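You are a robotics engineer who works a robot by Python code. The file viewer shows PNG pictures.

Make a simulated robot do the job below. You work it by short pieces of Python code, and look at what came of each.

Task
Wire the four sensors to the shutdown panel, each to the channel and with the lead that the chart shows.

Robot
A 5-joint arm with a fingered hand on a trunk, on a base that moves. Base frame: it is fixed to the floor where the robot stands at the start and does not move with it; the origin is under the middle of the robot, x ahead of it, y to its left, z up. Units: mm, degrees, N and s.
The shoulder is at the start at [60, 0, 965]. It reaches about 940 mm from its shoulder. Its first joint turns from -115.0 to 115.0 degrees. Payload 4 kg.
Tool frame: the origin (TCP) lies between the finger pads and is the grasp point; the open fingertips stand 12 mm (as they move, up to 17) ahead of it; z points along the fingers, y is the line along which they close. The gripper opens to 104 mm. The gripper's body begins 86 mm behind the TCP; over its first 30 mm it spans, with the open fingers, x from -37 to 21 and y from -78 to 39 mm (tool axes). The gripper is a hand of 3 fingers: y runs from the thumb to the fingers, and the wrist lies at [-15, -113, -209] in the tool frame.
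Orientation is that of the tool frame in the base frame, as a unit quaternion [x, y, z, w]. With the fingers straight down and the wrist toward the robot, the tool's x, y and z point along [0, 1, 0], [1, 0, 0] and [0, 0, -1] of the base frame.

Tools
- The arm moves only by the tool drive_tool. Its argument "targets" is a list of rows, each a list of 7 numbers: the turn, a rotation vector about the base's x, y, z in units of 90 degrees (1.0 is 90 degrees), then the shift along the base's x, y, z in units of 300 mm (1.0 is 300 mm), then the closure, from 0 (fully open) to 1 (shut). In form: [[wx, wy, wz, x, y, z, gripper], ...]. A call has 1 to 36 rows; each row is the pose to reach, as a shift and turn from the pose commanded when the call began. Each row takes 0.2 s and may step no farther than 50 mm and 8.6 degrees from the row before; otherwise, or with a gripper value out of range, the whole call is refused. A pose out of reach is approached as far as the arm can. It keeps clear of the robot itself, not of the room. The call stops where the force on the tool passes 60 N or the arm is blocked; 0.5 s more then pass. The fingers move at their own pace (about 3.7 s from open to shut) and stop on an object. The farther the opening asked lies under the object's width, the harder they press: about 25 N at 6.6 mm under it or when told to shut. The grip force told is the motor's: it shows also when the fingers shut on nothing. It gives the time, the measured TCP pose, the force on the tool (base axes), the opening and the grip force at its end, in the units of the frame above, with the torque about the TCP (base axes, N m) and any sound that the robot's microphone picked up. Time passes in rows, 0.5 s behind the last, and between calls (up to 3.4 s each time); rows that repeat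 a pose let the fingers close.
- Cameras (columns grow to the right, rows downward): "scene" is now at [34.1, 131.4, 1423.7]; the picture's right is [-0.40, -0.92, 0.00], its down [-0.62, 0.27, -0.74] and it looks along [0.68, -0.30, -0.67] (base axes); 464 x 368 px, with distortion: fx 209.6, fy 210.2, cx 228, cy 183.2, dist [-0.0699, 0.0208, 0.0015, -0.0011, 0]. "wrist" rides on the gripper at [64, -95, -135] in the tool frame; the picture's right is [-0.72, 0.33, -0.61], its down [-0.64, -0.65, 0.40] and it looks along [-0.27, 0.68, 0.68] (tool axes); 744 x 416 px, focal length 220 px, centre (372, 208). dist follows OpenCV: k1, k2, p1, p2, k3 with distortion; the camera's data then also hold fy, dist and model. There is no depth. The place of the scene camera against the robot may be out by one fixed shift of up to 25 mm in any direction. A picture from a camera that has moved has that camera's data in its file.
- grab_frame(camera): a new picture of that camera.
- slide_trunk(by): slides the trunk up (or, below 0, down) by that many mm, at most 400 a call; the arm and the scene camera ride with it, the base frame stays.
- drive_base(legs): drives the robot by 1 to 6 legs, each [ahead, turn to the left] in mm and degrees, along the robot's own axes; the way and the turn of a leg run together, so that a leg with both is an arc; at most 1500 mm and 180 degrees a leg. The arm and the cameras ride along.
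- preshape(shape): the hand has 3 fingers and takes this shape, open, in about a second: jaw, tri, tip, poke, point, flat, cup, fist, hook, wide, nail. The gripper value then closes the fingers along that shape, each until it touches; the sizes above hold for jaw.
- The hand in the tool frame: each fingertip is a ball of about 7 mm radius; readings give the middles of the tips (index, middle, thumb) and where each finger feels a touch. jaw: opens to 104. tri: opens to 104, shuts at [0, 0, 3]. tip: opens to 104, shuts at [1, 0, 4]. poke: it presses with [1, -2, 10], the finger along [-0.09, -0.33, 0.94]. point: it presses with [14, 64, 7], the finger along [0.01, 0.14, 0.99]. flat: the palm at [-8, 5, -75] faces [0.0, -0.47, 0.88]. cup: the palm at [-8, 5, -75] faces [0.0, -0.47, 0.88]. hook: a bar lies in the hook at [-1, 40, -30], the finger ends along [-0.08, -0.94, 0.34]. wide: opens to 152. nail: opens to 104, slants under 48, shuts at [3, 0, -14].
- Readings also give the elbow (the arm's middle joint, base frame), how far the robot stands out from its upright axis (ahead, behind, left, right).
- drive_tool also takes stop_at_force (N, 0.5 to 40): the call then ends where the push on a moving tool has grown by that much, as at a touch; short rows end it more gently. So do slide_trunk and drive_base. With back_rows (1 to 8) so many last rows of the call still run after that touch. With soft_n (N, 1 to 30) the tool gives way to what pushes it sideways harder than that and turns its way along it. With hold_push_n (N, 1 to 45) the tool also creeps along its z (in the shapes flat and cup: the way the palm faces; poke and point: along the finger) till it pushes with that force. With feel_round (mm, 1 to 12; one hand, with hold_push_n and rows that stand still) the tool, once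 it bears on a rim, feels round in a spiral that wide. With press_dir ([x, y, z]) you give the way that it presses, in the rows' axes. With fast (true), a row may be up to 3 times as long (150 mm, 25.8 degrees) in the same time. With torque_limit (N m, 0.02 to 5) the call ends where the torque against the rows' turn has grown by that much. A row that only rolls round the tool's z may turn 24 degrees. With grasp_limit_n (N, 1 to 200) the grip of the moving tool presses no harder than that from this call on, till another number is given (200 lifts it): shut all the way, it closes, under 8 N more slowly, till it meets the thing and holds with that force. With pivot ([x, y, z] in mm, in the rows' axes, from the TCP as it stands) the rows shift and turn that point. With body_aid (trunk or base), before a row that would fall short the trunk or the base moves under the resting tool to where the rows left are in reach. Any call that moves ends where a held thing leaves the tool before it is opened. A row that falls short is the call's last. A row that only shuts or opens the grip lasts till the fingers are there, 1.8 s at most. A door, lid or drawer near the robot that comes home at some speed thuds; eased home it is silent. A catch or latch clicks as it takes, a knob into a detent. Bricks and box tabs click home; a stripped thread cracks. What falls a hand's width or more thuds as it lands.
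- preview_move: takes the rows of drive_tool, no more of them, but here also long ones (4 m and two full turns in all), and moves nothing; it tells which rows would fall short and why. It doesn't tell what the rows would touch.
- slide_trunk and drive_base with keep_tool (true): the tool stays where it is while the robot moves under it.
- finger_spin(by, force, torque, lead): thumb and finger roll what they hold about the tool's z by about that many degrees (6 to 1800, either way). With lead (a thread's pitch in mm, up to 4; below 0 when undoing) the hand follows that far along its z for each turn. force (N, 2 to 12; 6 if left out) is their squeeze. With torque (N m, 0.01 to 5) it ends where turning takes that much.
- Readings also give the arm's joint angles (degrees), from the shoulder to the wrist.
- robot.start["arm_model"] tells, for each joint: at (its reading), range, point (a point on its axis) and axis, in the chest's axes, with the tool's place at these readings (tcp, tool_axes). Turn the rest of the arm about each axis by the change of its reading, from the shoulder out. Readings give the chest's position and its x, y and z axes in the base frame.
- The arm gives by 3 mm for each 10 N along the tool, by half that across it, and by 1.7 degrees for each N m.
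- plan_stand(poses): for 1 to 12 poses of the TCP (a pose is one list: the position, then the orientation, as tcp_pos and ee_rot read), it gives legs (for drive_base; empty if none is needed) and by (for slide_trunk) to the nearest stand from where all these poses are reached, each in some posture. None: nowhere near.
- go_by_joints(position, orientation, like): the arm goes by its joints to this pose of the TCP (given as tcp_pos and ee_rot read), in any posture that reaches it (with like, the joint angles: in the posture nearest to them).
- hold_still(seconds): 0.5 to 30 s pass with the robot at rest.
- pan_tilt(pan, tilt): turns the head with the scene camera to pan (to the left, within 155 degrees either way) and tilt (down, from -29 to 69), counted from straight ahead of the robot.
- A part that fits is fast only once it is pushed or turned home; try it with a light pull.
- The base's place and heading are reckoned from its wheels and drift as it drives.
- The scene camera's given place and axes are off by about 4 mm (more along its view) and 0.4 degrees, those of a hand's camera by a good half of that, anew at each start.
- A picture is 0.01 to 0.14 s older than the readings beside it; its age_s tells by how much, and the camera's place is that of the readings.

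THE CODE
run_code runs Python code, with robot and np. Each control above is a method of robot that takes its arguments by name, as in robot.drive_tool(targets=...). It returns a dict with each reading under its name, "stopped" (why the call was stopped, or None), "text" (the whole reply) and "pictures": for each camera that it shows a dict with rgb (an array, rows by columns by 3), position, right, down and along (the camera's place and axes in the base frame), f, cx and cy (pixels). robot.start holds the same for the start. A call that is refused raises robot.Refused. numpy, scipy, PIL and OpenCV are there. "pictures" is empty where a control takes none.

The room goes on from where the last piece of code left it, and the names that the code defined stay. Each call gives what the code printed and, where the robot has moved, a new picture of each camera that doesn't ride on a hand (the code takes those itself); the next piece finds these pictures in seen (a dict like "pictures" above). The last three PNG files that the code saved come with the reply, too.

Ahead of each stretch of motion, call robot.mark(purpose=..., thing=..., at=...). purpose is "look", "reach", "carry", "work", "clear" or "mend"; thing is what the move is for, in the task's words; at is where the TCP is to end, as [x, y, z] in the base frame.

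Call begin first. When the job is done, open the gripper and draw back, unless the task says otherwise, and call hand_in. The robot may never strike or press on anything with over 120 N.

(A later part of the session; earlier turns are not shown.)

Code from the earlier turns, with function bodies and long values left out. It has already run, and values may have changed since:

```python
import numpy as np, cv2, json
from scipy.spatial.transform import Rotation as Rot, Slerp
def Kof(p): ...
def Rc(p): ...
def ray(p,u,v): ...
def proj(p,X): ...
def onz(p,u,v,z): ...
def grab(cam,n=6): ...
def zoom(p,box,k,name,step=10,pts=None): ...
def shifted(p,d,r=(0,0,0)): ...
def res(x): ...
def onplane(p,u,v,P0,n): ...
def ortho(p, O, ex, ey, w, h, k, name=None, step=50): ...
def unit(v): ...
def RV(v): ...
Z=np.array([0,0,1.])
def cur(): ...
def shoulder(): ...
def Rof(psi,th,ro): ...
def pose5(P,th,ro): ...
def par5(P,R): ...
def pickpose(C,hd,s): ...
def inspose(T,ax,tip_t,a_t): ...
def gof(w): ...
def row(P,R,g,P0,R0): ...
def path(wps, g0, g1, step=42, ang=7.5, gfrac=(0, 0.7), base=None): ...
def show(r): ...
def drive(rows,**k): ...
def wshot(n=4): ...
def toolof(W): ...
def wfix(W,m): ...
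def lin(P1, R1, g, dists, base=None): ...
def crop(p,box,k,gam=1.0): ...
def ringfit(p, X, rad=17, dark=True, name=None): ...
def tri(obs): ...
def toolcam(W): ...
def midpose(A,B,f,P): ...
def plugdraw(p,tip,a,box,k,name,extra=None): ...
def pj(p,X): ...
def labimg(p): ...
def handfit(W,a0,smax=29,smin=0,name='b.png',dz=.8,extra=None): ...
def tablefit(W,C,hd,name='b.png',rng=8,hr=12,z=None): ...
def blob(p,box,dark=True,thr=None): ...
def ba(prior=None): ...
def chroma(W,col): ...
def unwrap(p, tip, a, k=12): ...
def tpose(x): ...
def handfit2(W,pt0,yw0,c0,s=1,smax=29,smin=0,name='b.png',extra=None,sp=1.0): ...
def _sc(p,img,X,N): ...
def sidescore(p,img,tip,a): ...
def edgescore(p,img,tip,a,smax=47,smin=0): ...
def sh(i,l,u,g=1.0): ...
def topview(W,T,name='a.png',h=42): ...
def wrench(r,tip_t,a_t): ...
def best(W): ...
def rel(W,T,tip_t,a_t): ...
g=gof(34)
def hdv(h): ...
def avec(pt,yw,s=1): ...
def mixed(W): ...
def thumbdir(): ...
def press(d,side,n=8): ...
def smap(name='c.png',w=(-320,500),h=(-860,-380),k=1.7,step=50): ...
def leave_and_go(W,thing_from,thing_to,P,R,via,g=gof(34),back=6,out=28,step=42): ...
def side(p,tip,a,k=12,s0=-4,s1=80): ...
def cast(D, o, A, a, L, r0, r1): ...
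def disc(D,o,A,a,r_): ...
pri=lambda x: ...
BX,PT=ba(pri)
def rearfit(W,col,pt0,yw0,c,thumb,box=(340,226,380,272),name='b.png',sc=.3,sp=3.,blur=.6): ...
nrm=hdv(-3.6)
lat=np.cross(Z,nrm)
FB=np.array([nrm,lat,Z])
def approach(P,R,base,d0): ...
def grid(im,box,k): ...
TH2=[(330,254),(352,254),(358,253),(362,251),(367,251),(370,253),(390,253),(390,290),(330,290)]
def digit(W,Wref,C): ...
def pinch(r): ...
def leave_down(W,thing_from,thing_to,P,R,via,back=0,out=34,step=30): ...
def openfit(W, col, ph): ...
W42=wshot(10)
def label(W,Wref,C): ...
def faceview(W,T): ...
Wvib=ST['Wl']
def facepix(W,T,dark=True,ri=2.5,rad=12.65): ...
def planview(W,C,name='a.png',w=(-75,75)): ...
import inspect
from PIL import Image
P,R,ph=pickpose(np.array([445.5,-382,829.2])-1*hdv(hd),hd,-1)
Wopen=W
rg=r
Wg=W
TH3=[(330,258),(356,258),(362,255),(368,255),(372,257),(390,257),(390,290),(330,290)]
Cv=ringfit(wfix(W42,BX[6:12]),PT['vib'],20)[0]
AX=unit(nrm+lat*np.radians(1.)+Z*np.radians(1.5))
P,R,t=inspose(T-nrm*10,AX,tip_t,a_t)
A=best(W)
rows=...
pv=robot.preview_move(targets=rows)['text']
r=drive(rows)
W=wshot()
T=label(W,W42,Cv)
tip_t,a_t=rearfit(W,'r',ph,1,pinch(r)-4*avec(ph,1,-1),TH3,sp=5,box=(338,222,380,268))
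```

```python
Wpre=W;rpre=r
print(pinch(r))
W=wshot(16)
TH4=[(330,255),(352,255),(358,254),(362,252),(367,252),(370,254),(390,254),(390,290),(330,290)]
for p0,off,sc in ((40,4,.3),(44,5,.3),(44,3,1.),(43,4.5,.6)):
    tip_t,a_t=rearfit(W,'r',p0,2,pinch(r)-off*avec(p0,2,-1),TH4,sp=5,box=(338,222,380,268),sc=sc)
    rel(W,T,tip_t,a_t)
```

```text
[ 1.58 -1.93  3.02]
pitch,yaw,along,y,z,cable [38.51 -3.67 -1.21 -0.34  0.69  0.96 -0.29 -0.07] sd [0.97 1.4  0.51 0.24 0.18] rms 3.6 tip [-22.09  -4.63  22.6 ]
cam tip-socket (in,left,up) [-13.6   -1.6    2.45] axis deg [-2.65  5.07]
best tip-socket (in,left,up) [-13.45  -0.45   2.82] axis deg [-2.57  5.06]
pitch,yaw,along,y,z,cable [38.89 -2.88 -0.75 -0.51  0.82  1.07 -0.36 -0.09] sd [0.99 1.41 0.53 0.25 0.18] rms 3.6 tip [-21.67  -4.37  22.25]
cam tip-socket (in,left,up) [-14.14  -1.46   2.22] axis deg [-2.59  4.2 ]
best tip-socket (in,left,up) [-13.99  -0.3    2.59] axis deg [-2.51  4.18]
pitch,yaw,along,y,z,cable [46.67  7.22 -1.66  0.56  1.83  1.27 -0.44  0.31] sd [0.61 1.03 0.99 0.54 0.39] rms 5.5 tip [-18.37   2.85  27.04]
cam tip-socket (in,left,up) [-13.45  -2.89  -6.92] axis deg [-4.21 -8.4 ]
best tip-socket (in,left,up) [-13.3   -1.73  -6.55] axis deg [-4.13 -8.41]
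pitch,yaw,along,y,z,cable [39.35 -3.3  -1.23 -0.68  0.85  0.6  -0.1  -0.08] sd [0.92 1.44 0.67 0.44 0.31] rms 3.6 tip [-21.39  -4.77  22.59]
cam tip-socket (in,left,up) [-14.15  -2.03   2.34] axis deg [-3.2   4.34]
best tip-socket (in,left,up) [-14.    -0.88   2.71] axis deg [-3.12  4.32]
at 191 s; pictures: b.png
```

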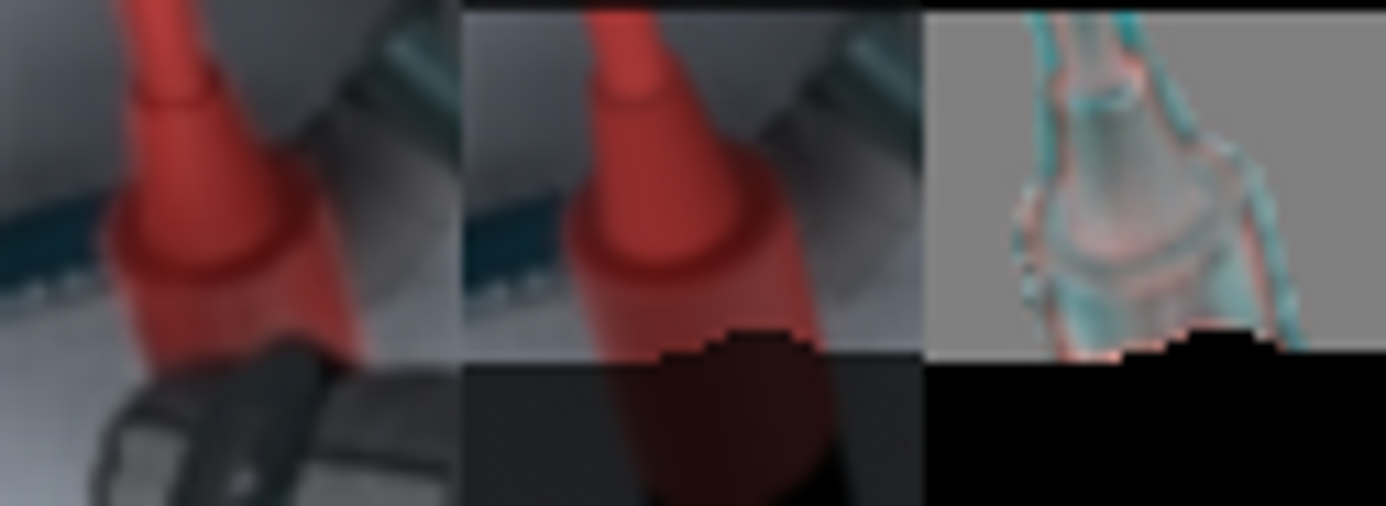

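```python
tip_t,a_t=rearfit(W,'r',39,-2,pinch(r)-4.5*avec(39,-2,-1),TH4,sp=5,box=(338,222,380,268))
rel(W,T,tip_t,a_t)
for al,au in((1.5,2),(.5,2.5),(0,3),(-1,3)):
    AX=unit(nrm+lat*np.radians(al)+Z*np.radians(au))
    P,R,t=inspose(T+lat*1.3+Z*1.4,AX,tip_t,a_t)
    Pf=P+nrm*14
    print(al,au,P,t,par5(Pf+nrm*8,R)[4],np.degrees(Rot.from_matrix(R@toolof(W)[1].T).magnitude()))
    for q in([-11,31,-70],[-28,10,-90],[-28,35,-80],[-15,-113,-209],[-37,39,-100],[-37,-20,-116]):
        print('    ',q,(FB@(Pf+R@q-PT['gas'])).round())
S=grab('scene',10)
Image.fromarray(S['rgb'][105:185,225:325]).resize((1200,960),Image.BICUBIC).save('a.png')
```

```text
pitch,yaw,along,y,z,cable [38.38 -3.83 -0.48 -0.42  0.73  0.94 -0.54 -0.05] sd [0.95 1.41 0.49 0.25 0.18] rms 3.6 tip [-22.25  -4.56  22.76]
cam tip-socket (in,left,up) [-13.37  -1.6    2.39] axis deg [-2.62  5.28]
best tip-socket (in,left,up) [-13.22  -0.44   2.76] axis deg [-2.54  5.26]
1.5 2 [ 732.68 -406.2   882.27] 61.239629790763416 666.4635256095862 5.379515655203893
     [-11, 31, -70] [-57. -29.   3.]
     [-28, 10, -90] [-56. -16.  34.]
     [-28, 35, -80] [-50. -10.   8.]
     [-15, -113, -209] [-137.   -5.  185.]
     [-37, 39, -100] [-57.  10.  15.]
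     [-37, -20, -116] [-64.  -8.  73.]
0.5 2.5 [ 732.8  -405.65  882.04] 60.72395307092211 666.0728820762183 4.230034477403984
     [-11, 31, -70] [-55. -27.   3.]
     [-28, 10, -90] [-55. -15.  34.]
     [-28, 35, -80] [-49.  -9.   9.]
     [-15, -113, -209] [-137.   -4.  185.]
     [-37, 39, -100] [-55.  11.  16.]
     [-37, -20, -116] [-63.  -7.  73.]
0 3 [ 732.87 -405.38  881.77] 60.57583144822576 664.8811641736738 3.514806740957795
     [-11, 31, -70] [-55. -27.   3.]
     [-28, 10, -90] [-54. -14.  34.]
     [-28, 35, -80] [-48.  -9.   8.]
     [-15, -113, -209] [-138.   -3.  184.]
     [-37, 39, -100] [-54.  12.  15.]
     [-37, -20, -116] [-63.  -7.  73.]
-1 3 [ 732.99 -404.83  881.83] 59.828693468827645 666.4497724014221 2.816126387116389
     [-11, 31, -70] [-54. -26.   4.]
     [-28, 10, -90] [-53. -14.  35.]
     [-28, 35, -80] [-47.  -8.  10.]
     [-15, -113, -209] [-136.   -3.  185.]
     [-37, 39, -100] [-52.  13.  17.]
     [-37, -20, -116] [-62.  -6.  74.]
at 191 s; pictures: b.png, a.png
```

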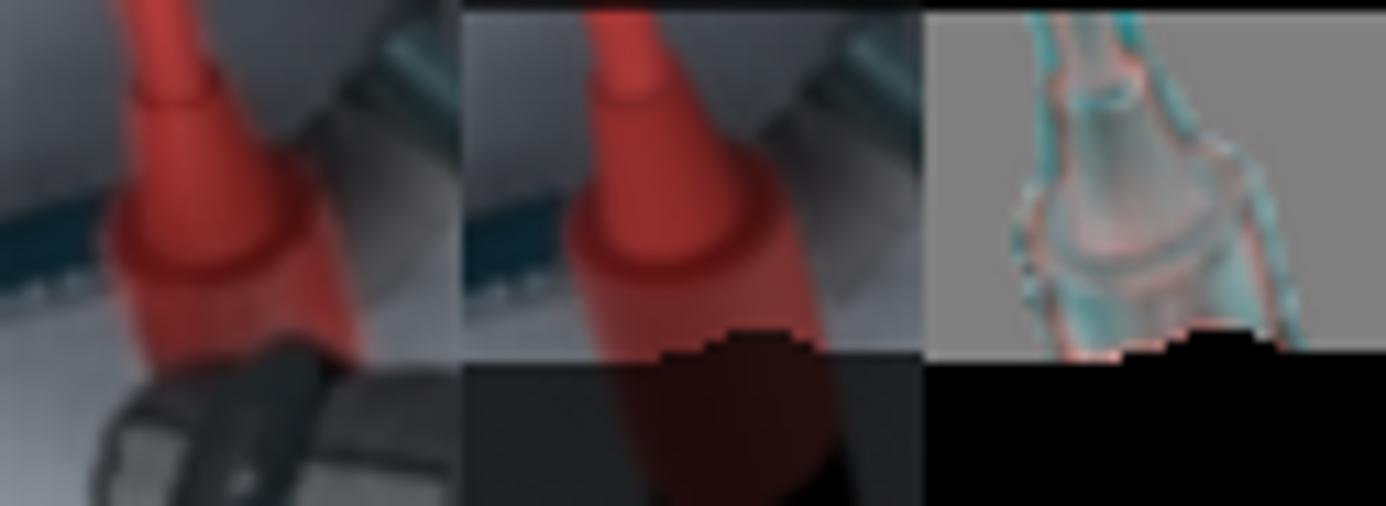

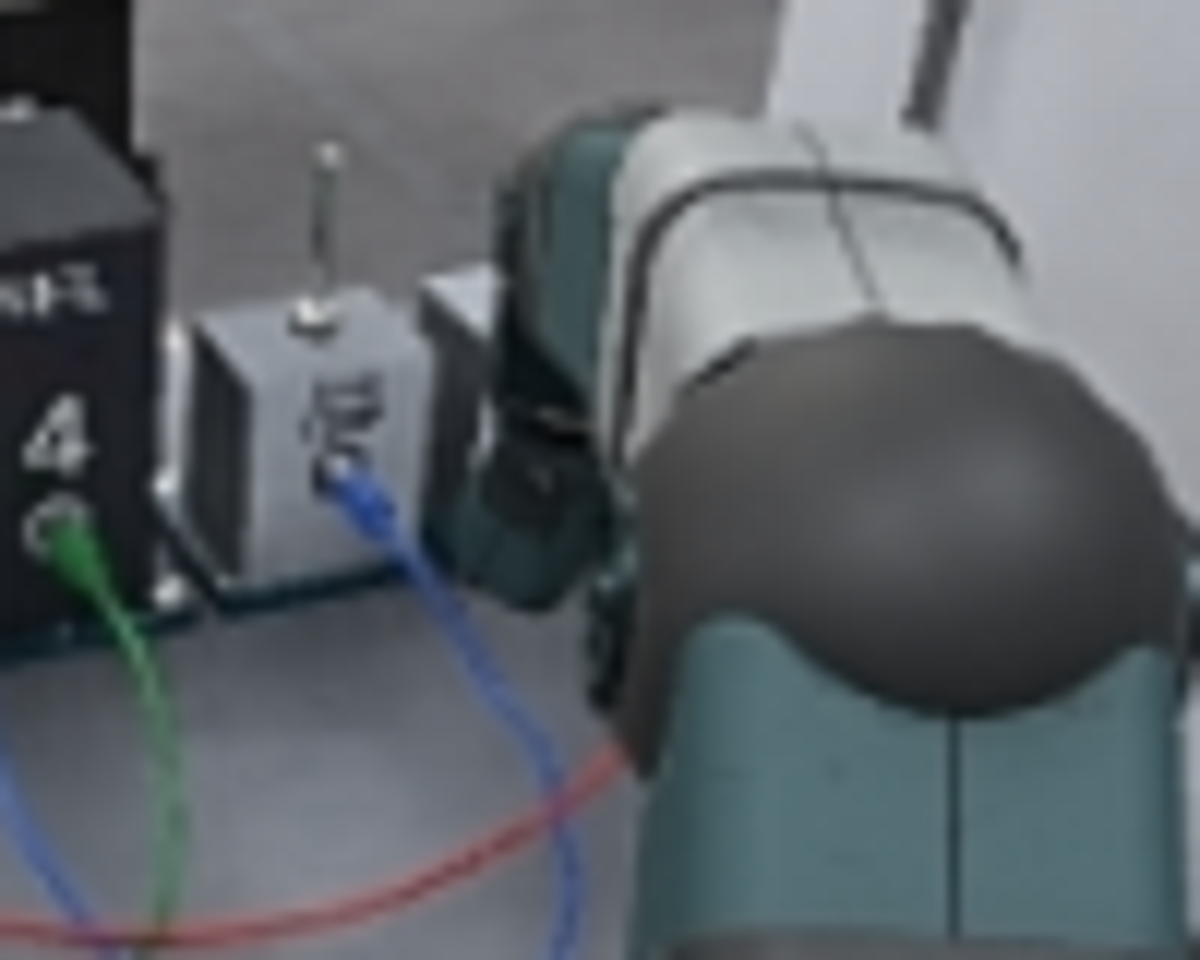

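```python
AX=unit(nrm+lat*np.radians(.8)+Z*np.radians(2.8))
P,R,t=inspose(T+lat*1.2+Z*1.7,AX,tip_t,a_t)
robot.mark(purpose='work',thing='red lead plug into the vibration sensor',at=(P+nrm*12).round().tolist())
r=drive(lin(P,R,1,[nrm*d for d in np.r_[-10,-7,-5,-3.8,np.arange(-2.6,12,1.2)]],toolof(W)),stop_at_force=4.5)
W=wshot(12)
T=label(W,W42,Cv);print(T)
rel(W,T,tip_t,a_t)
tp2,a2=rearfit(W,'r',39,-2,pinch(r)-4.5*avec(39,-2,-1),TH4,sp=5,box=(338,222,380,268))
rel(W,T,tp2,a2);wrench(r,tp2,a2)
```

```text
{'stopped': "stopped in row 8: the force on the tool changed by as much as was asked; the commanded pose now lies on the row's line, as far along as the tool got", 'time': 192.8, 'tcp_pos': [731.1, -405.9, 881.9], 'ee_rot': [-0.161, 0.815, -0.484, 0.276], 'ft_force': [0.1, -0.9, 0.8], 'wrist_torque': [0.01, 0.06, -0.01], 'grip_width': 8.6, 'grip_force': 24.8, 'fingertips': [[1.0, 9.1, 4.3], [-9.5, -2.8, -58.3], [1.1, -14.1, 1.6]]}
touch: [[1.1, 5.7, 3.1], -, [1.5, -9.6, 2.9]] | joint angles: [28.9, 51.3, 0.0, 58.0, 0.0, 37.0, -147.9] | joints allow a turn about the tool's z of: [0.0, 0.0] | stopped in row 8: the force on the tool changed by as much as was asked; the commanded pose now lies on the row's line, as far along as the tool got
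match 0.91547364
[ 764.2  -413.12  881.68]
cam tip-socket (in,left,up) [-0.82 -0.48  1.99] axis deg [0.5  3.02]
best tip-socket (in,left,up) [-1.25  0.15  2.06] axis deg [0.57 3.04]
pitch,yaw,along,y,z,cable [37.11 -0.92  0.18 -0.41  0.55  1.23 -0.81  0.11] sd [0.89 1.1  0.46 0.24 0.2 ] rms 3.4 tip [-23.83  -3.06  22.4 ]
cam tip-socket (in,left,up) [0.11 1.39 1.28] axis deg [3.02 1.08]
best tip-socket (in,left,up) [-0.32  2.02  1.34] axis deg [3.09 1.1 ]
F(in,left,up) [ 0.16 -0.89  1.3 ] M at pin [0.01 0.1  0.01]
at 193 s; pictures: scene, b.png
```

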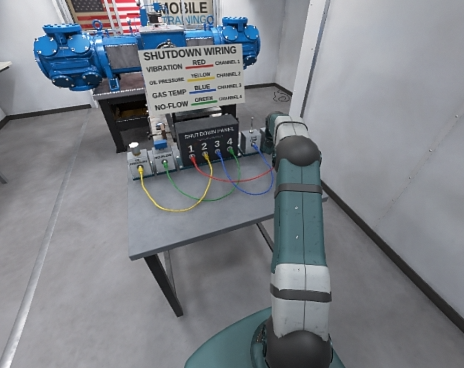

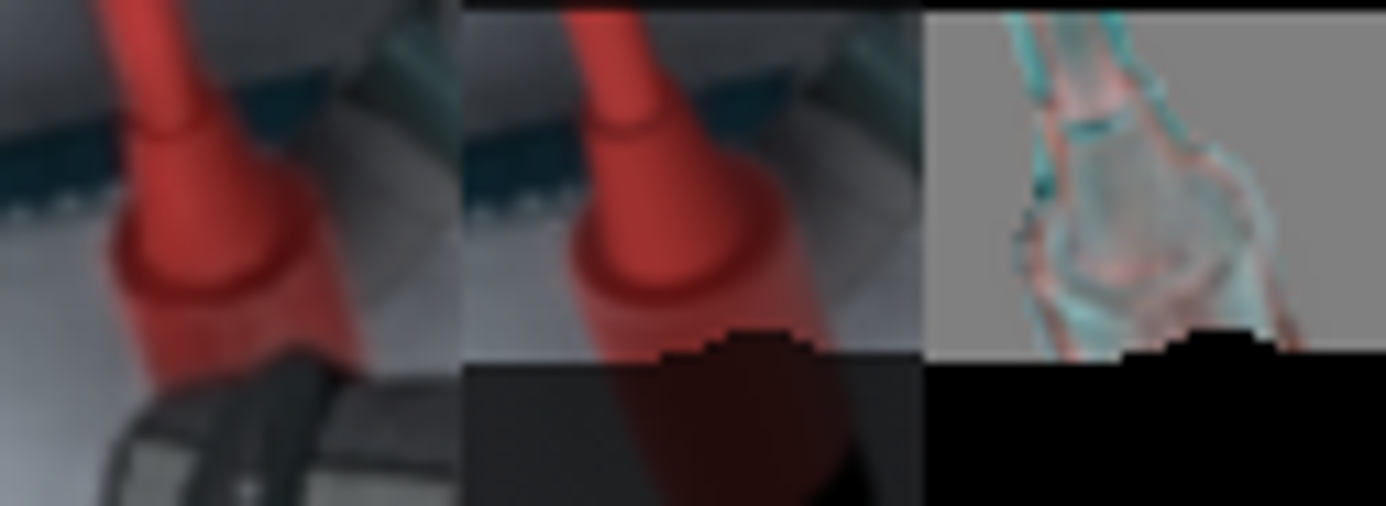

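```python
Wt=W;rt=r
W=wshot(20)
Image.fromarray(np.hstack([faceview(Wpre,label(Wpre,W42,Cv)),faceview(W,T)])).save('a.png')
Image.fromarray(np.hstack([w['rgb'][215:305,330:400] for w in (Wopen,Wg,Wpre,W)])).resize((280*6,90*6),Image.BICUBIC).save('c.png')
TH5=[(330,256),(352,256),(358,255),(362,253),(367,253),(370,255),(390,255),(390,290),(330,290)]
for p0,y0,off,sc,bl in ((37,0,4,.3,.6),(37,0,4,.6,.6),(37,0,4,1.2,.6),(37,0,4,.3,.45),(37,0,4,1,.45)):
    tp2,a2=rearfit(W,'r',p0,y0,pinch(r)-off*avec(p0,y0,-1),TH5,sp=5,box=(338,222,380,268),sc=sc,blur=bl)
    rel(W,T,tp2,a2)
print('on the table, where the pitch is known:',np.degrees(np.arcsin((best(Wg)[1]@[1,0,0])[2])))
for sc,bl in ((.3,.6),(.6,.6),(1.2,.6),(.3,.45),(1,.45)):
    tp3,a3=rearfit(Wg,'r',37,0,pinch(rg)-4*avec(37,0,-1),TH3,sp=5,box=(338,222,380,268),sc=sc,blur=bl,name='d.jpg')
    Pg,Rg=toolof(Wg);print('  tip z',(Pg+Rg@tp3)[2],'axis',np.degrees(np.arcsin((Rg@a3)[2])))
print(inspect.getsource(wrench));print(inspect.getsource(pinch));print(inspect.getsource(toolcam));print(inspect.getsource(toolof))
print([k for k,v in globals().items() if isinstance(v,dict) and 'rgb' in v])
```

```text
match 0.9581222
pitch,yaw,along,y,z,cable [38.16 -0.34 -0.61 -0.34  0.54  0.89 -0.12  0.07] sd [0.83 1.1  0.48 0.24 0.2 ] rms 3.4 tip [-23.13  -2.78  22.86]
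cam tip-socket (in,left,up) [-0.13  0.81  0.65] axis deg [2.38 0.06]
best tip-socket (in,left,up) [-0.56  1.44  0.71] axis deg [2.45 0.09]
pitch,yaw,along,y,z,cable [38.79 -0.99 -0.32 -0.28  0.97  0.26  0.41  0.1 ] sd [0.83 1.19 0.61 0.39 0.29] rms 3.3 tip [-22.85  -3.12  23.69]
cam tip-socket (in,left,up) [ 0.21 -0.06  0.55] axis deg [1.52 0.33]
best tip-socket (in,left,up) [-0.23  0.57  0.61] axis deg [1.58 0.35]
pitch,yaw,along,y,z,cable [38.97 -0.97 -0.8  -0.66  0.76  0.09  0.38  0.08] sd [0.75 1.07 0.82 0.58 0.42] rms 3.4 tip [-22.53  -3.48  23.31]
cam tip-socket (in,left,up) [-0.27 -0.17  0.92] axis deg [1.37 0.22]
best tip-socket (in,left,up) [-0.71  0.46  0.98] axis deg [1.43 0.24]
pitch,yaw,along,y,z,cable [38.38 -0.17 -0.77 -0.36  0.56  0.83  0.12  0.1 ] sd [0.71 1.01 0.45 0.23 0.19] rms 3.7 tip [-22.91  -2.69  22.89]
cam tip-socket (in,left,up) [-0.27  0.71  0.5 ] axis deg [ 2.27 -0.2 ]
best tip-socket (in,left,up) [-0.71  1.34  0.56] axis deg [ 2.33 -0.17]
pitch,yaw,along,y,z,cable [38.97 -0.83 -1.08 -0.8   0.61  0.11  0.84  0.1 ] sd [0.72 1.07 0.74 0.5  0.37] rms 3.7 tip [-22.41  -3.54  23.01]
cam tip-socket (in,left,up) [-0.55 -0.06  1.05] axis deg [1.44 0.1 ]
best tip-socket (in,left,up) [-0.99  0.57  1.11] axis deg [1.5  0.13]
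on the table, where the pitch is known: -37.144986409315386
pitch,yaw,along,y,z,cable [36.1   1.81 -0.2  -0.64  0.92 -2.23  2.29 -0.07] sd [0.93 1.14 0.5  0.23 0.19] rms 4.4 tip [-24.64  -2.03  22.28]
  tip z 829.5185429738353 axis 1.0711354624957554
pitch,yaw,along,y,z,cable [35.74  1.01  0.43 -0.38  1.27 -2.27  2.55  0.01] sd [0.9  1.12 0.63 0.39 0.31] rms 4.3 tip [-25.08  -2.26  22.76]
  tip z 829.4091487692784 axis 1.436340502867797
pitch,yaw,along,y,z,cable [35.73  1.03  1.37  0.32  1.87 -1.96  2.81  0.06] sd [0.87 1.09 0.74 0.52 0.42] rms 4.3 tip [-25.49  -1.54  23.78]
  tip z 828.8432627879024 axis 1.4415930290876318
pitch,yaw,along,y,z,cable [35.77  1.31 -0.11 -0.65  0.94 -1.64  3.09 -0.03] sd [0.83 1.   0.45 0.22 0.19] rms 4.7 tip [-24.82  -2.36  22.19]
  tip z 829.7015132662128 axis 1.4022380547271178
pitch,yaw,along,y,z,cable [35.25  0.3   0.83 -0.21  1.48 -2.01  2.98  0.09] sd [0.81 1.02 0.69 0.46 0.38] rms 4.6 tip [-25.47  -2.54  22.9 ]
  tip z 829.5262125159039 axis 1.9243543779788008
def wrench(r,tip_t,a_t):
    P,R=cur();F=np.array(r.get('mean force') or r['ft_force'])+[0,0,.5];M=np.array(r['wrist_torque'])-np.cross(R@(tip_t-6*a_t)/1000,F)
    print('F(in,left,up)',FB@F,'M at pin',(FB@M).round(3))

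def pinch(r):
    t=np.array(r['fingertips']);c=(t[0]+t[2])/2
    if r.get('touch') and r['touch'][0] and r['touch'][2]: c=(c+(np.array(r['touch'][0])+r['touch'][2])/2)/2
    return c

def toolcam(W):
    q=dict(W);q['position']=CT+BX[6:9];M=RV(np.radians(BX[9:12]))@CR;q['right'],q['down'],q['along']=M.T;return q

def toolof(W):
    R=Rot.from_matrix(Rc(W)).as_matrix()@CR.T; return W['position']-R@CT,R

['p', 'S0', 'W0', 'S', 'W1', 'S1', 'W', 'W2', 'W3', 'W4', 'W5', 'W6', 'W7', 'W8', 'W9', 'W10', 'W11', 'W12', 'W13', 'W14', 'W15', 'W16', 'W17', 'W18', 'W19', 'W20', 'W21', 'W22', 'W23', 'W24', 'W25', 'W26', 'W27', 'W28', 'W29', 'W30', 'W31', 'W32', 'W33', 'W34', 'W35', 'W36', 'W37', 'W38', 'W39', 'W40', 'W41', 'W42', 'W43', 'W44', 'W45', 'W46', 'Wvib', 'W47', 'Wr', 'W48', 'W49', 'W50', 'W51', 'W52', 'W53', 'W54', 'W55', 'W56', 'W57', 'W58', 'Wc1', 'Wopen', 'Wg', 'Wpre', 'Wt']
at 193 s; pictures: a.png, c.png, b.png
```

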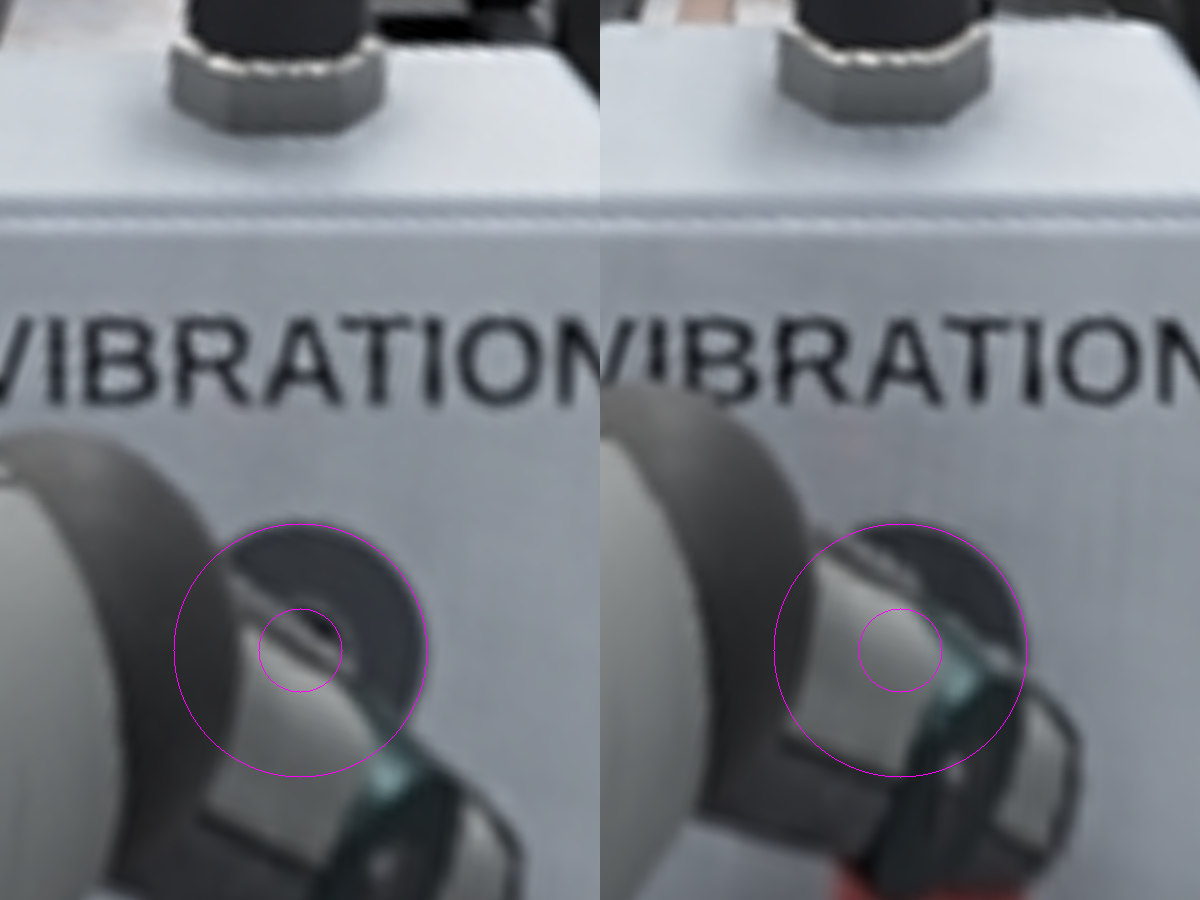

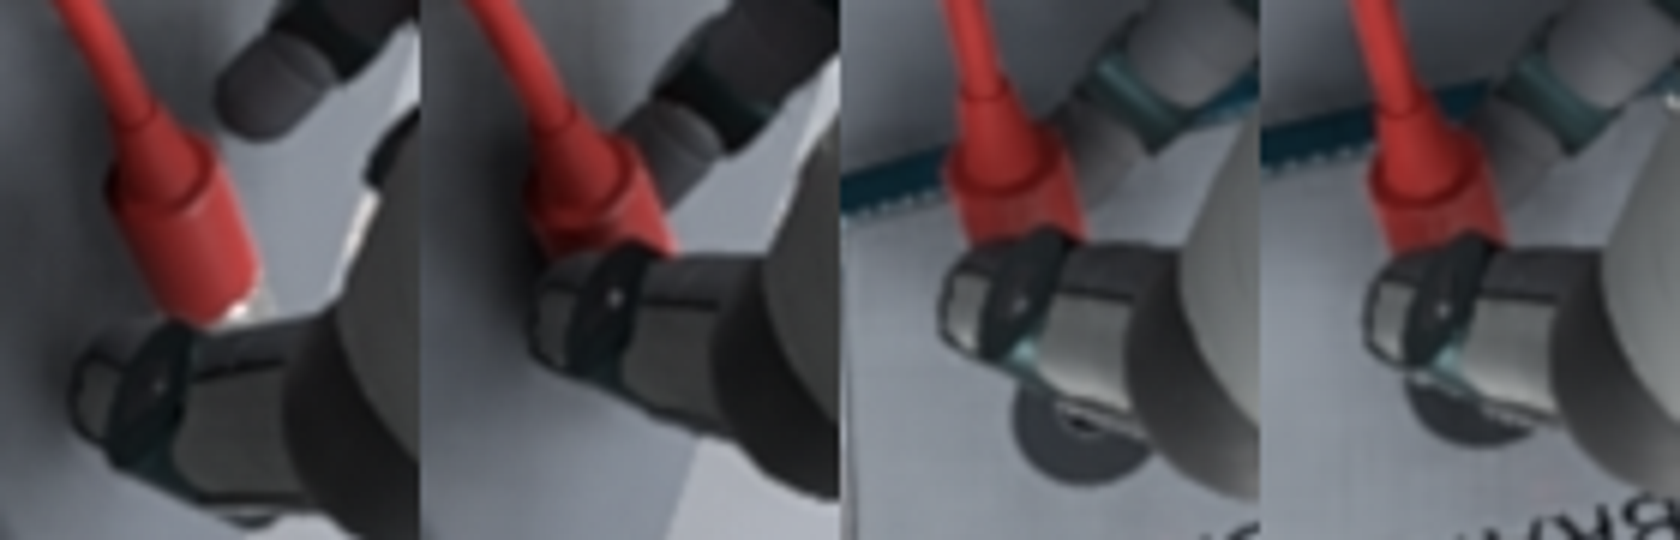

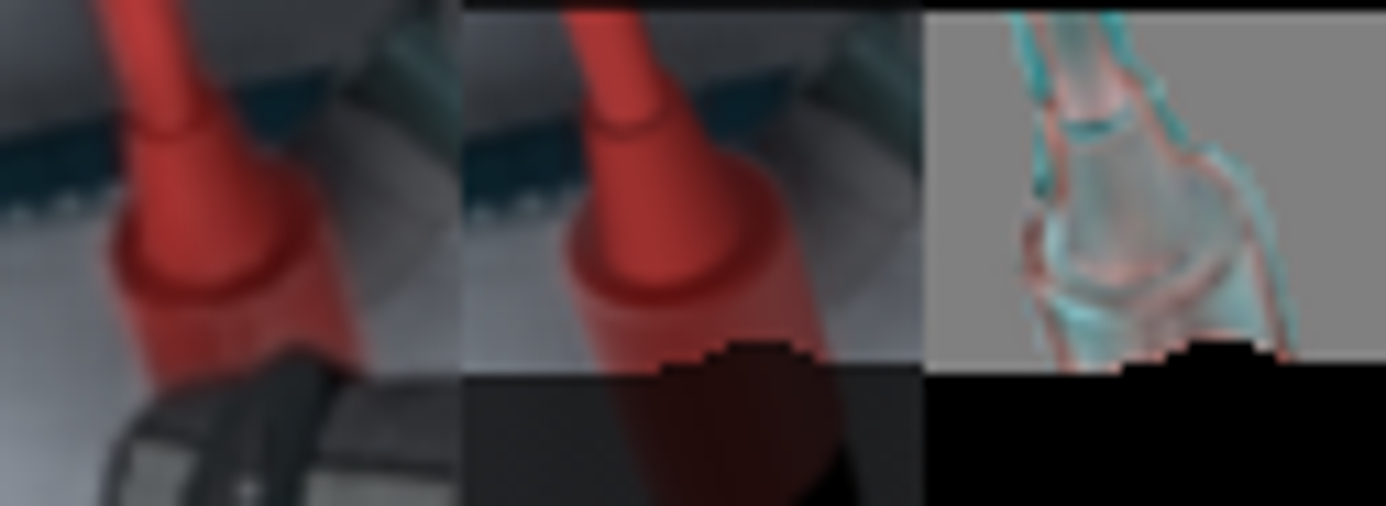

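```python
r=drive([sh(-.3,1.0,.7),sh(0,1.1,.7)]+[sh(d,1.1,.7) for d in np.arange(1,13,1.1)],stop_at_force=5)
W=wshot(16)
T=label(W,W42,Cv);print(T)
for sc in (.3,.6):
    tp2,a2=rearfit(W,'r',38,0,pinch(r)-4*avec(38,0,-1),TH4,sp=5,box=(338,222,380,268),sc=sc)
    rel(W,T,tp2,a2)
wrench(r,tp2,a2)
```

```text
{'stopped': "stopped in row 10: the force on the tool changed by as much as was asked; the commanded pose now lies on the row's line, as far along as the tool got", 'time': 195.3, 'tcp_pos': [736.1, -404.1, 883.2], 'ee_rot': [-0.163, 0.815, -0.483, 0.277], 'ft_force': [-1.8, -1.5, 0.2], 'wrist_torque': [-0.01, 0.0, -0.07], 'grip_width': 8.5, 'grip_force': 24.7, 'fingertips': [[1.0, 9.1, 4.3], [-9.5, -2.8, -58.3], [0.8, -14.6, 3.4]]}
touch: [[1.3, 5.6, 4.3], -, [0.8, -8.4, 3.6]] | joint angles: [28.6, 52.1, 0.0, 56.5, 0.0, 37.6, -147.9] | joints allow a turn about the tool's z of: [0.0, 0.0] | stopped in row 10: the force on the tool changed by as much as was asked; the commanded pose now lies on the row's line, as far along as the tool got
match 0.88561547
[ 764.18 -413.49  883.31]
pitch,yaw,along,y,z,cable [38.93 -3.01 -0.42 -0.18  0.22  0.99 -0.19  0.08] sd [0.78 1.1  0.43 0.25 0.2 ] rms 3.5 tip [-23.38  -4.12  23.93]
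cam tip-socket (in,left,up) [5.92 1.13 1.76] axis deg [0.91 2.19]
best tip-socket (in,left,up) [5.37 2.32 1.52] axis deg [0.87 2.11]
pitch,yaw,along,y,z,cable [39.08 -3.22 -0.23 -0.09  0.39  0.67 -0.21  0.09] sd [0.81 1.13 0.58 0.41 0.29] rms 3.5 tip [-23.36  -4.17  24.26]
cam tip-socket (in,left,up) [6.12 0.88 1.68] axis deg [0.67 2.3 ]
best tip-socket (in,left,up) [5.57 2.07 1.43] axis deg [0.63 2.23]
F(in,left,up) [-1.7  -1.61  0.7 ] M at pin [-0.01  0.02 -0.02]
at 195 s; pictures: scene, b.png
```

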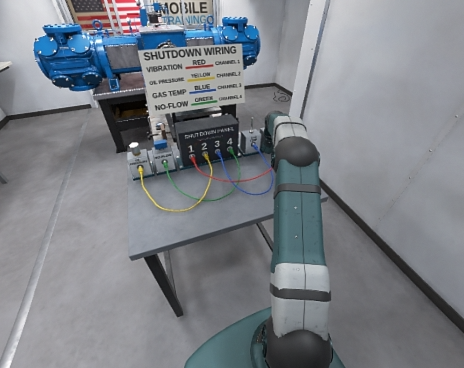

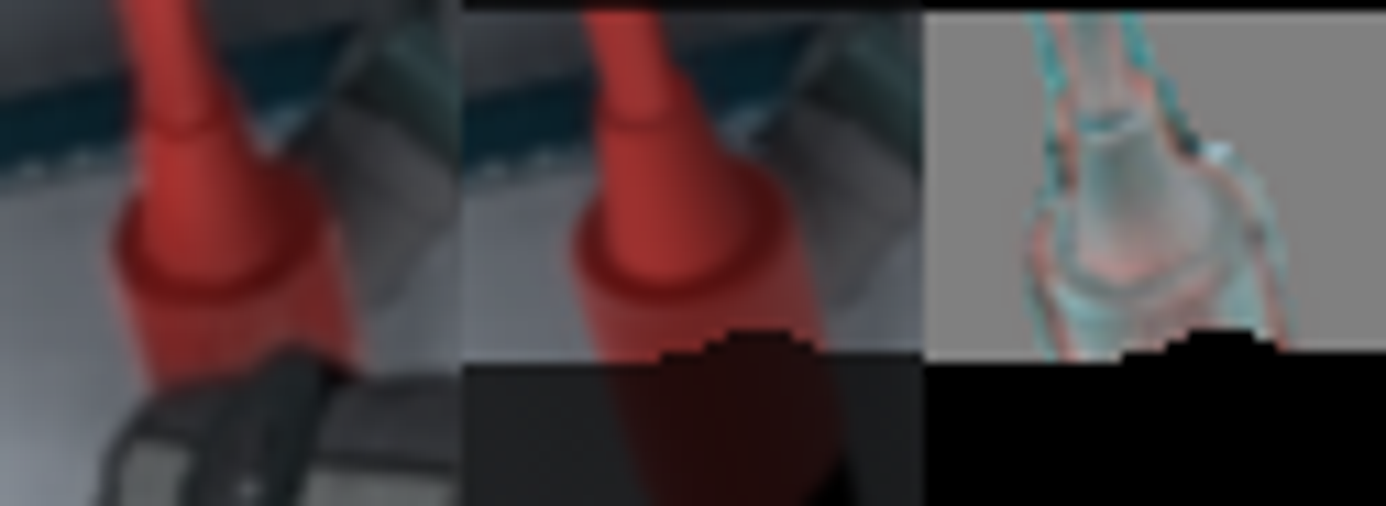

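```python
print(thumbdir())
r=drive(press(16.5,1.6))
print('snap' in r['text'],r['text'][-120:])
W=wshot(12)
T=label(W,W42,Cv);print(T)
tp2,a2=rearfit(W,'r',38,0,pinch(r)-4*avec(38,0,-1),TH4,sp=5,box=(338,222,380,268))
rel(W,T,tp2,a2);wrench(r,tp2,a2)
```

```text
[-0.   -0.48  0.88]
{'stopped': None, 'time': 197.1, 'tcp_pos': [745.2, -405.8, 883.1], 'ee_rot': [-0.163, 0.817, -0.479, 0.276], 'ft_force': [-20.3, 5.3, -1.5], 'wrist_torque': [-0.03, 0.07, -0.11], 'grip_width': 9.1, 'grip_force': 24.9, 'fingertips': [[2.6, 9.7, 3.8], [-9.5, -2.8, -58.3], [3.3, -13.3, 2.4]]}
touch: [[2.6, 6.6, 4.2], -, [3.3, -8.8, 2.0]] | joint angles: [28.3, 54.8, 0.0, 51.3, 0.0, 40.8, -147.5] | joints allow a turn about the tool's z of: [0.0, 0.0] | heard: snap
True axes: [[1.0, -0.0003, 0.0017], [0.0003, 1.0, -0.0004], [-0.0017, 0.0004, 1.0]]
head pan, tilt: [-23.7, 42.3]
heard: snap
match 0.7485465
[ 764.22 -412.87  882.56]
pitch,yaw,along,y,z,cable [38.72 -2.51 -0.56 -0.12  0.05 -0.73  0.77 -0.01] sd [0.72 0.98 0.37 0.24 0.19] rms 4.4 tip [-21.5   -3.12  22.82]
cam tip-socket (in,left,up) [11.52  0.89  1.54] axis deg [1.18 1.35]
best tip-socket (in,left,up) [11.68  1.39  1.14] axis deg [1.23 1.4 ]
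F(in,left,up) [-20.59   4.01  -1.  ] M at pin [-0.04  0.04 -0.13]
at 197 s; pictures: scene, b.png
```

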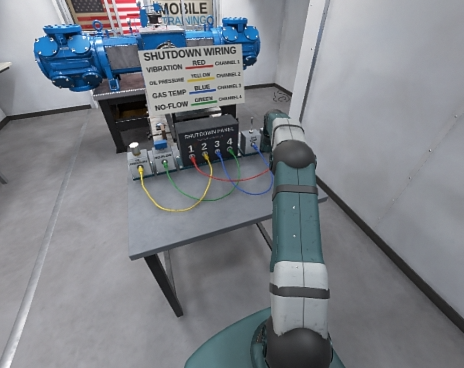

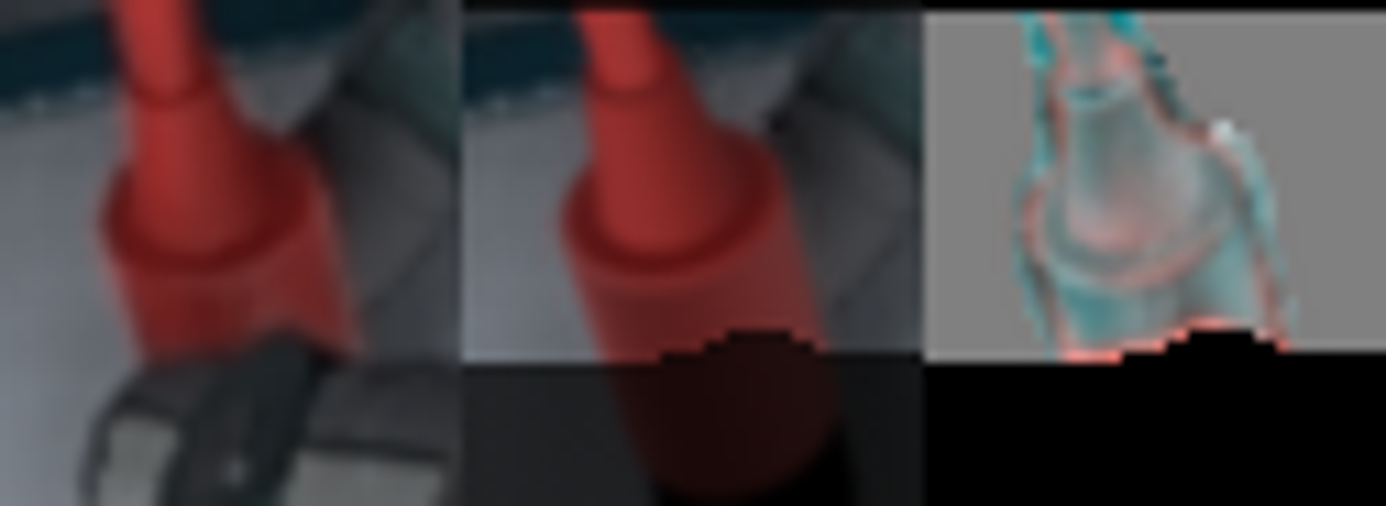

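```python
F=-(np.array(r['ft_force'])@nrm); r=drive(press(-(F+6)*.52,-1.6,4))
W=wshot(12)
T=label(W,W42,Cv);print(T)
tp2,a2=rearfit(W,'r',38,0,pinch(r)-4*avec(38,0,-1),TH4,sp=5,box=(338,222,380,268))
rel(W,T,tp2,a2);wrench(r,tp2,a2)
```

```text
{'stopped': None, 'time': 198.2, 'tcp_pos': [742.0, -406.0, 884.4], 'ee_rot': [-0.163, 0.816, -0.481, 0.277], 'ft_force': [5.0, -2.1, -0.5], 'wrist_torque': [0.04, -0.03, 0.0], 'grip_width': 8.5, 'grip_force': 25.1, 'fingertips': [[0.7, 10.4, 4.4], [-9.5, -2.8, -58.3], [0.9, -12.7, 2.7]]}
touch: [[1.2, 5.8, 4.5], -, [1.2, -8.7, 2.8]] | joint angles: [28.5, 53.2, 0.0, 54.2, 0.0, 38.9, -147.9] | joints allow a turn about the tool's z of: [0.0, 0.0]
match 0.8001423
[ 764.22 -412.87  881.56]
pitch,yaw,along,y,z,cable [38.26 -2.33 -0.04 -0.37  0.41  1.58 -0.43  0.  ] sd [0.75 1.02 0.4  0.24 0.2 ] rms 4.0 tip [-23.81  -3.13  23.71]
cam tip-socket (in,left,up) [11.63  1.84  1.51] axis deg [1.83 1.65]
best tip-socket (in,left,up) [11.31  2.05  2.5 ] axis deg [1.81 1.66]
F(in,left,up) [ 5.12 -1.78  0.  ] M at pin [ 0.04 -0.03  0.03]
at 198 s; pictures: scene, b.png
```

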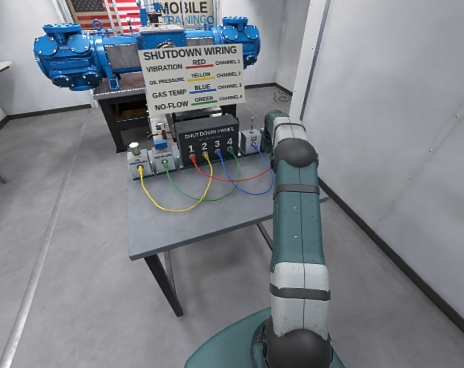

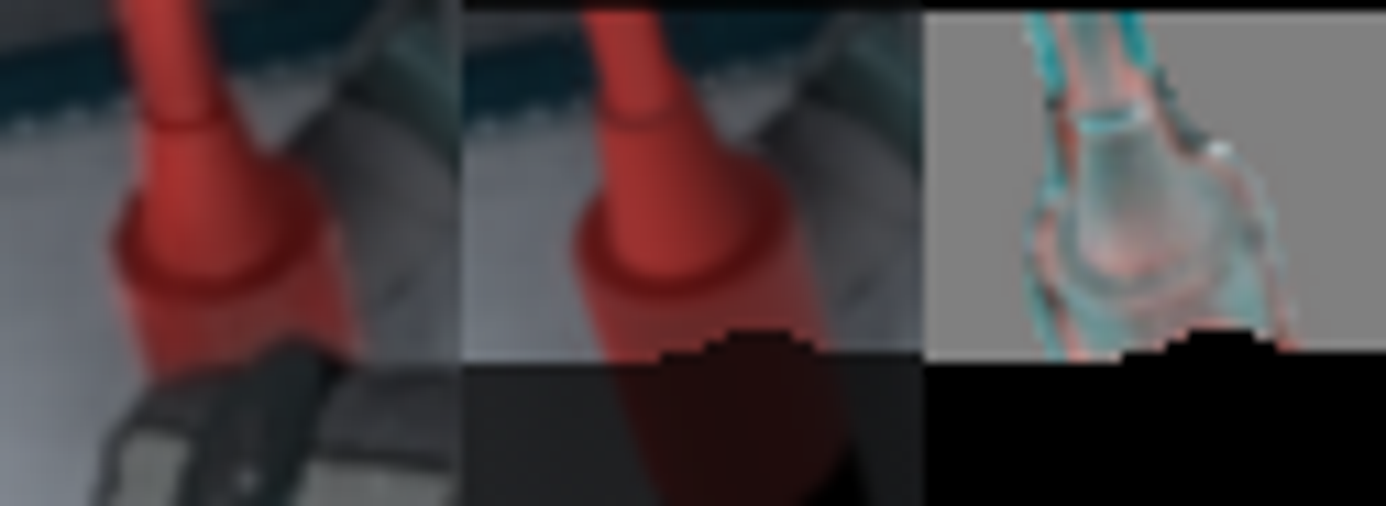

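```python
A=best(W);P0,R0_=A;th,ro=par5(*A)[1:3]
def wp(i,l,u,dth=0,dro=0):
    X=P0+nrm*i+lat*l+Z*u;return X,pose5(X,th+np.radians(dth),ro+np.radians(dro))
rows=[sh(1.2,0,0,g)]+[row(*wp(*q),g,*A) for q in((0,1,.6),(-3,5,3),(-9,12,9),(-17,16,22),(-27,16,42),(-40,12,64),(-58,5,84),(-82,-4,98),(-110,-14,106),(-140,-25,110),(-168,-36,110),(-190,-45,110),(-203,-50,110),(-208,-52,110))]
pv=robot.preview_move(targets=rows)['text'];print(pv);assert 'every row is in reach' in pv
robot.mark(purpose='clear',thing='red lead plug in the vibration sensor',at=wp(-208,-52,110)[0].round().tolist())
r=drive(rows)
W=wshot(16);S=grab('scene',16)
Image.fromarray(W['rgb']).resize((1488,832),Image.LANCZOS).rotate(180).save('c.png')
Image.fromarray(S['rgb'][35:225,115:305]).resize((1330,1330),Image.LANCZOS).save('a.png')
ortho(wfix(W,BX[6:12]),PT['vib'],-lat,-nrm,(-420,40),(-30,120),3.4,'b.png',50);
```

```text
every row is in reach
fingertips at the last pose, as now bent (base frame): [[531.0, -443.0, 983.0], [510.0, -395.0, 1020.0], [527.0, -452.0, 1004.0]]
{'stopped': None, 'time': 201.7, 'tcp_pos': [529.5, -443.2, 994.8], 'ee_rot': [-0.078, 0.827, -0.509, 0.225], 'ft_force': [0.8, 0.1, 0.8], 'wrist_torque': [-0.01, 0.0, -0.04], 'grip_width': 35.2, 'grip_force': 0.1, 'fingertips': [[0.6, 23.9, 4.8], [-8.3, -4.5, -47.4], [0.4, -25.4, 2.7]]}
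joint angles: [40.6, 20.2, 0.0, 91.1, 0.0, 34.9, -148.1] | joints allow a turn about the tool's z of: [0.0, 0.0]
at 202 s; pictures: scene, c.png, a.png, b.png
```

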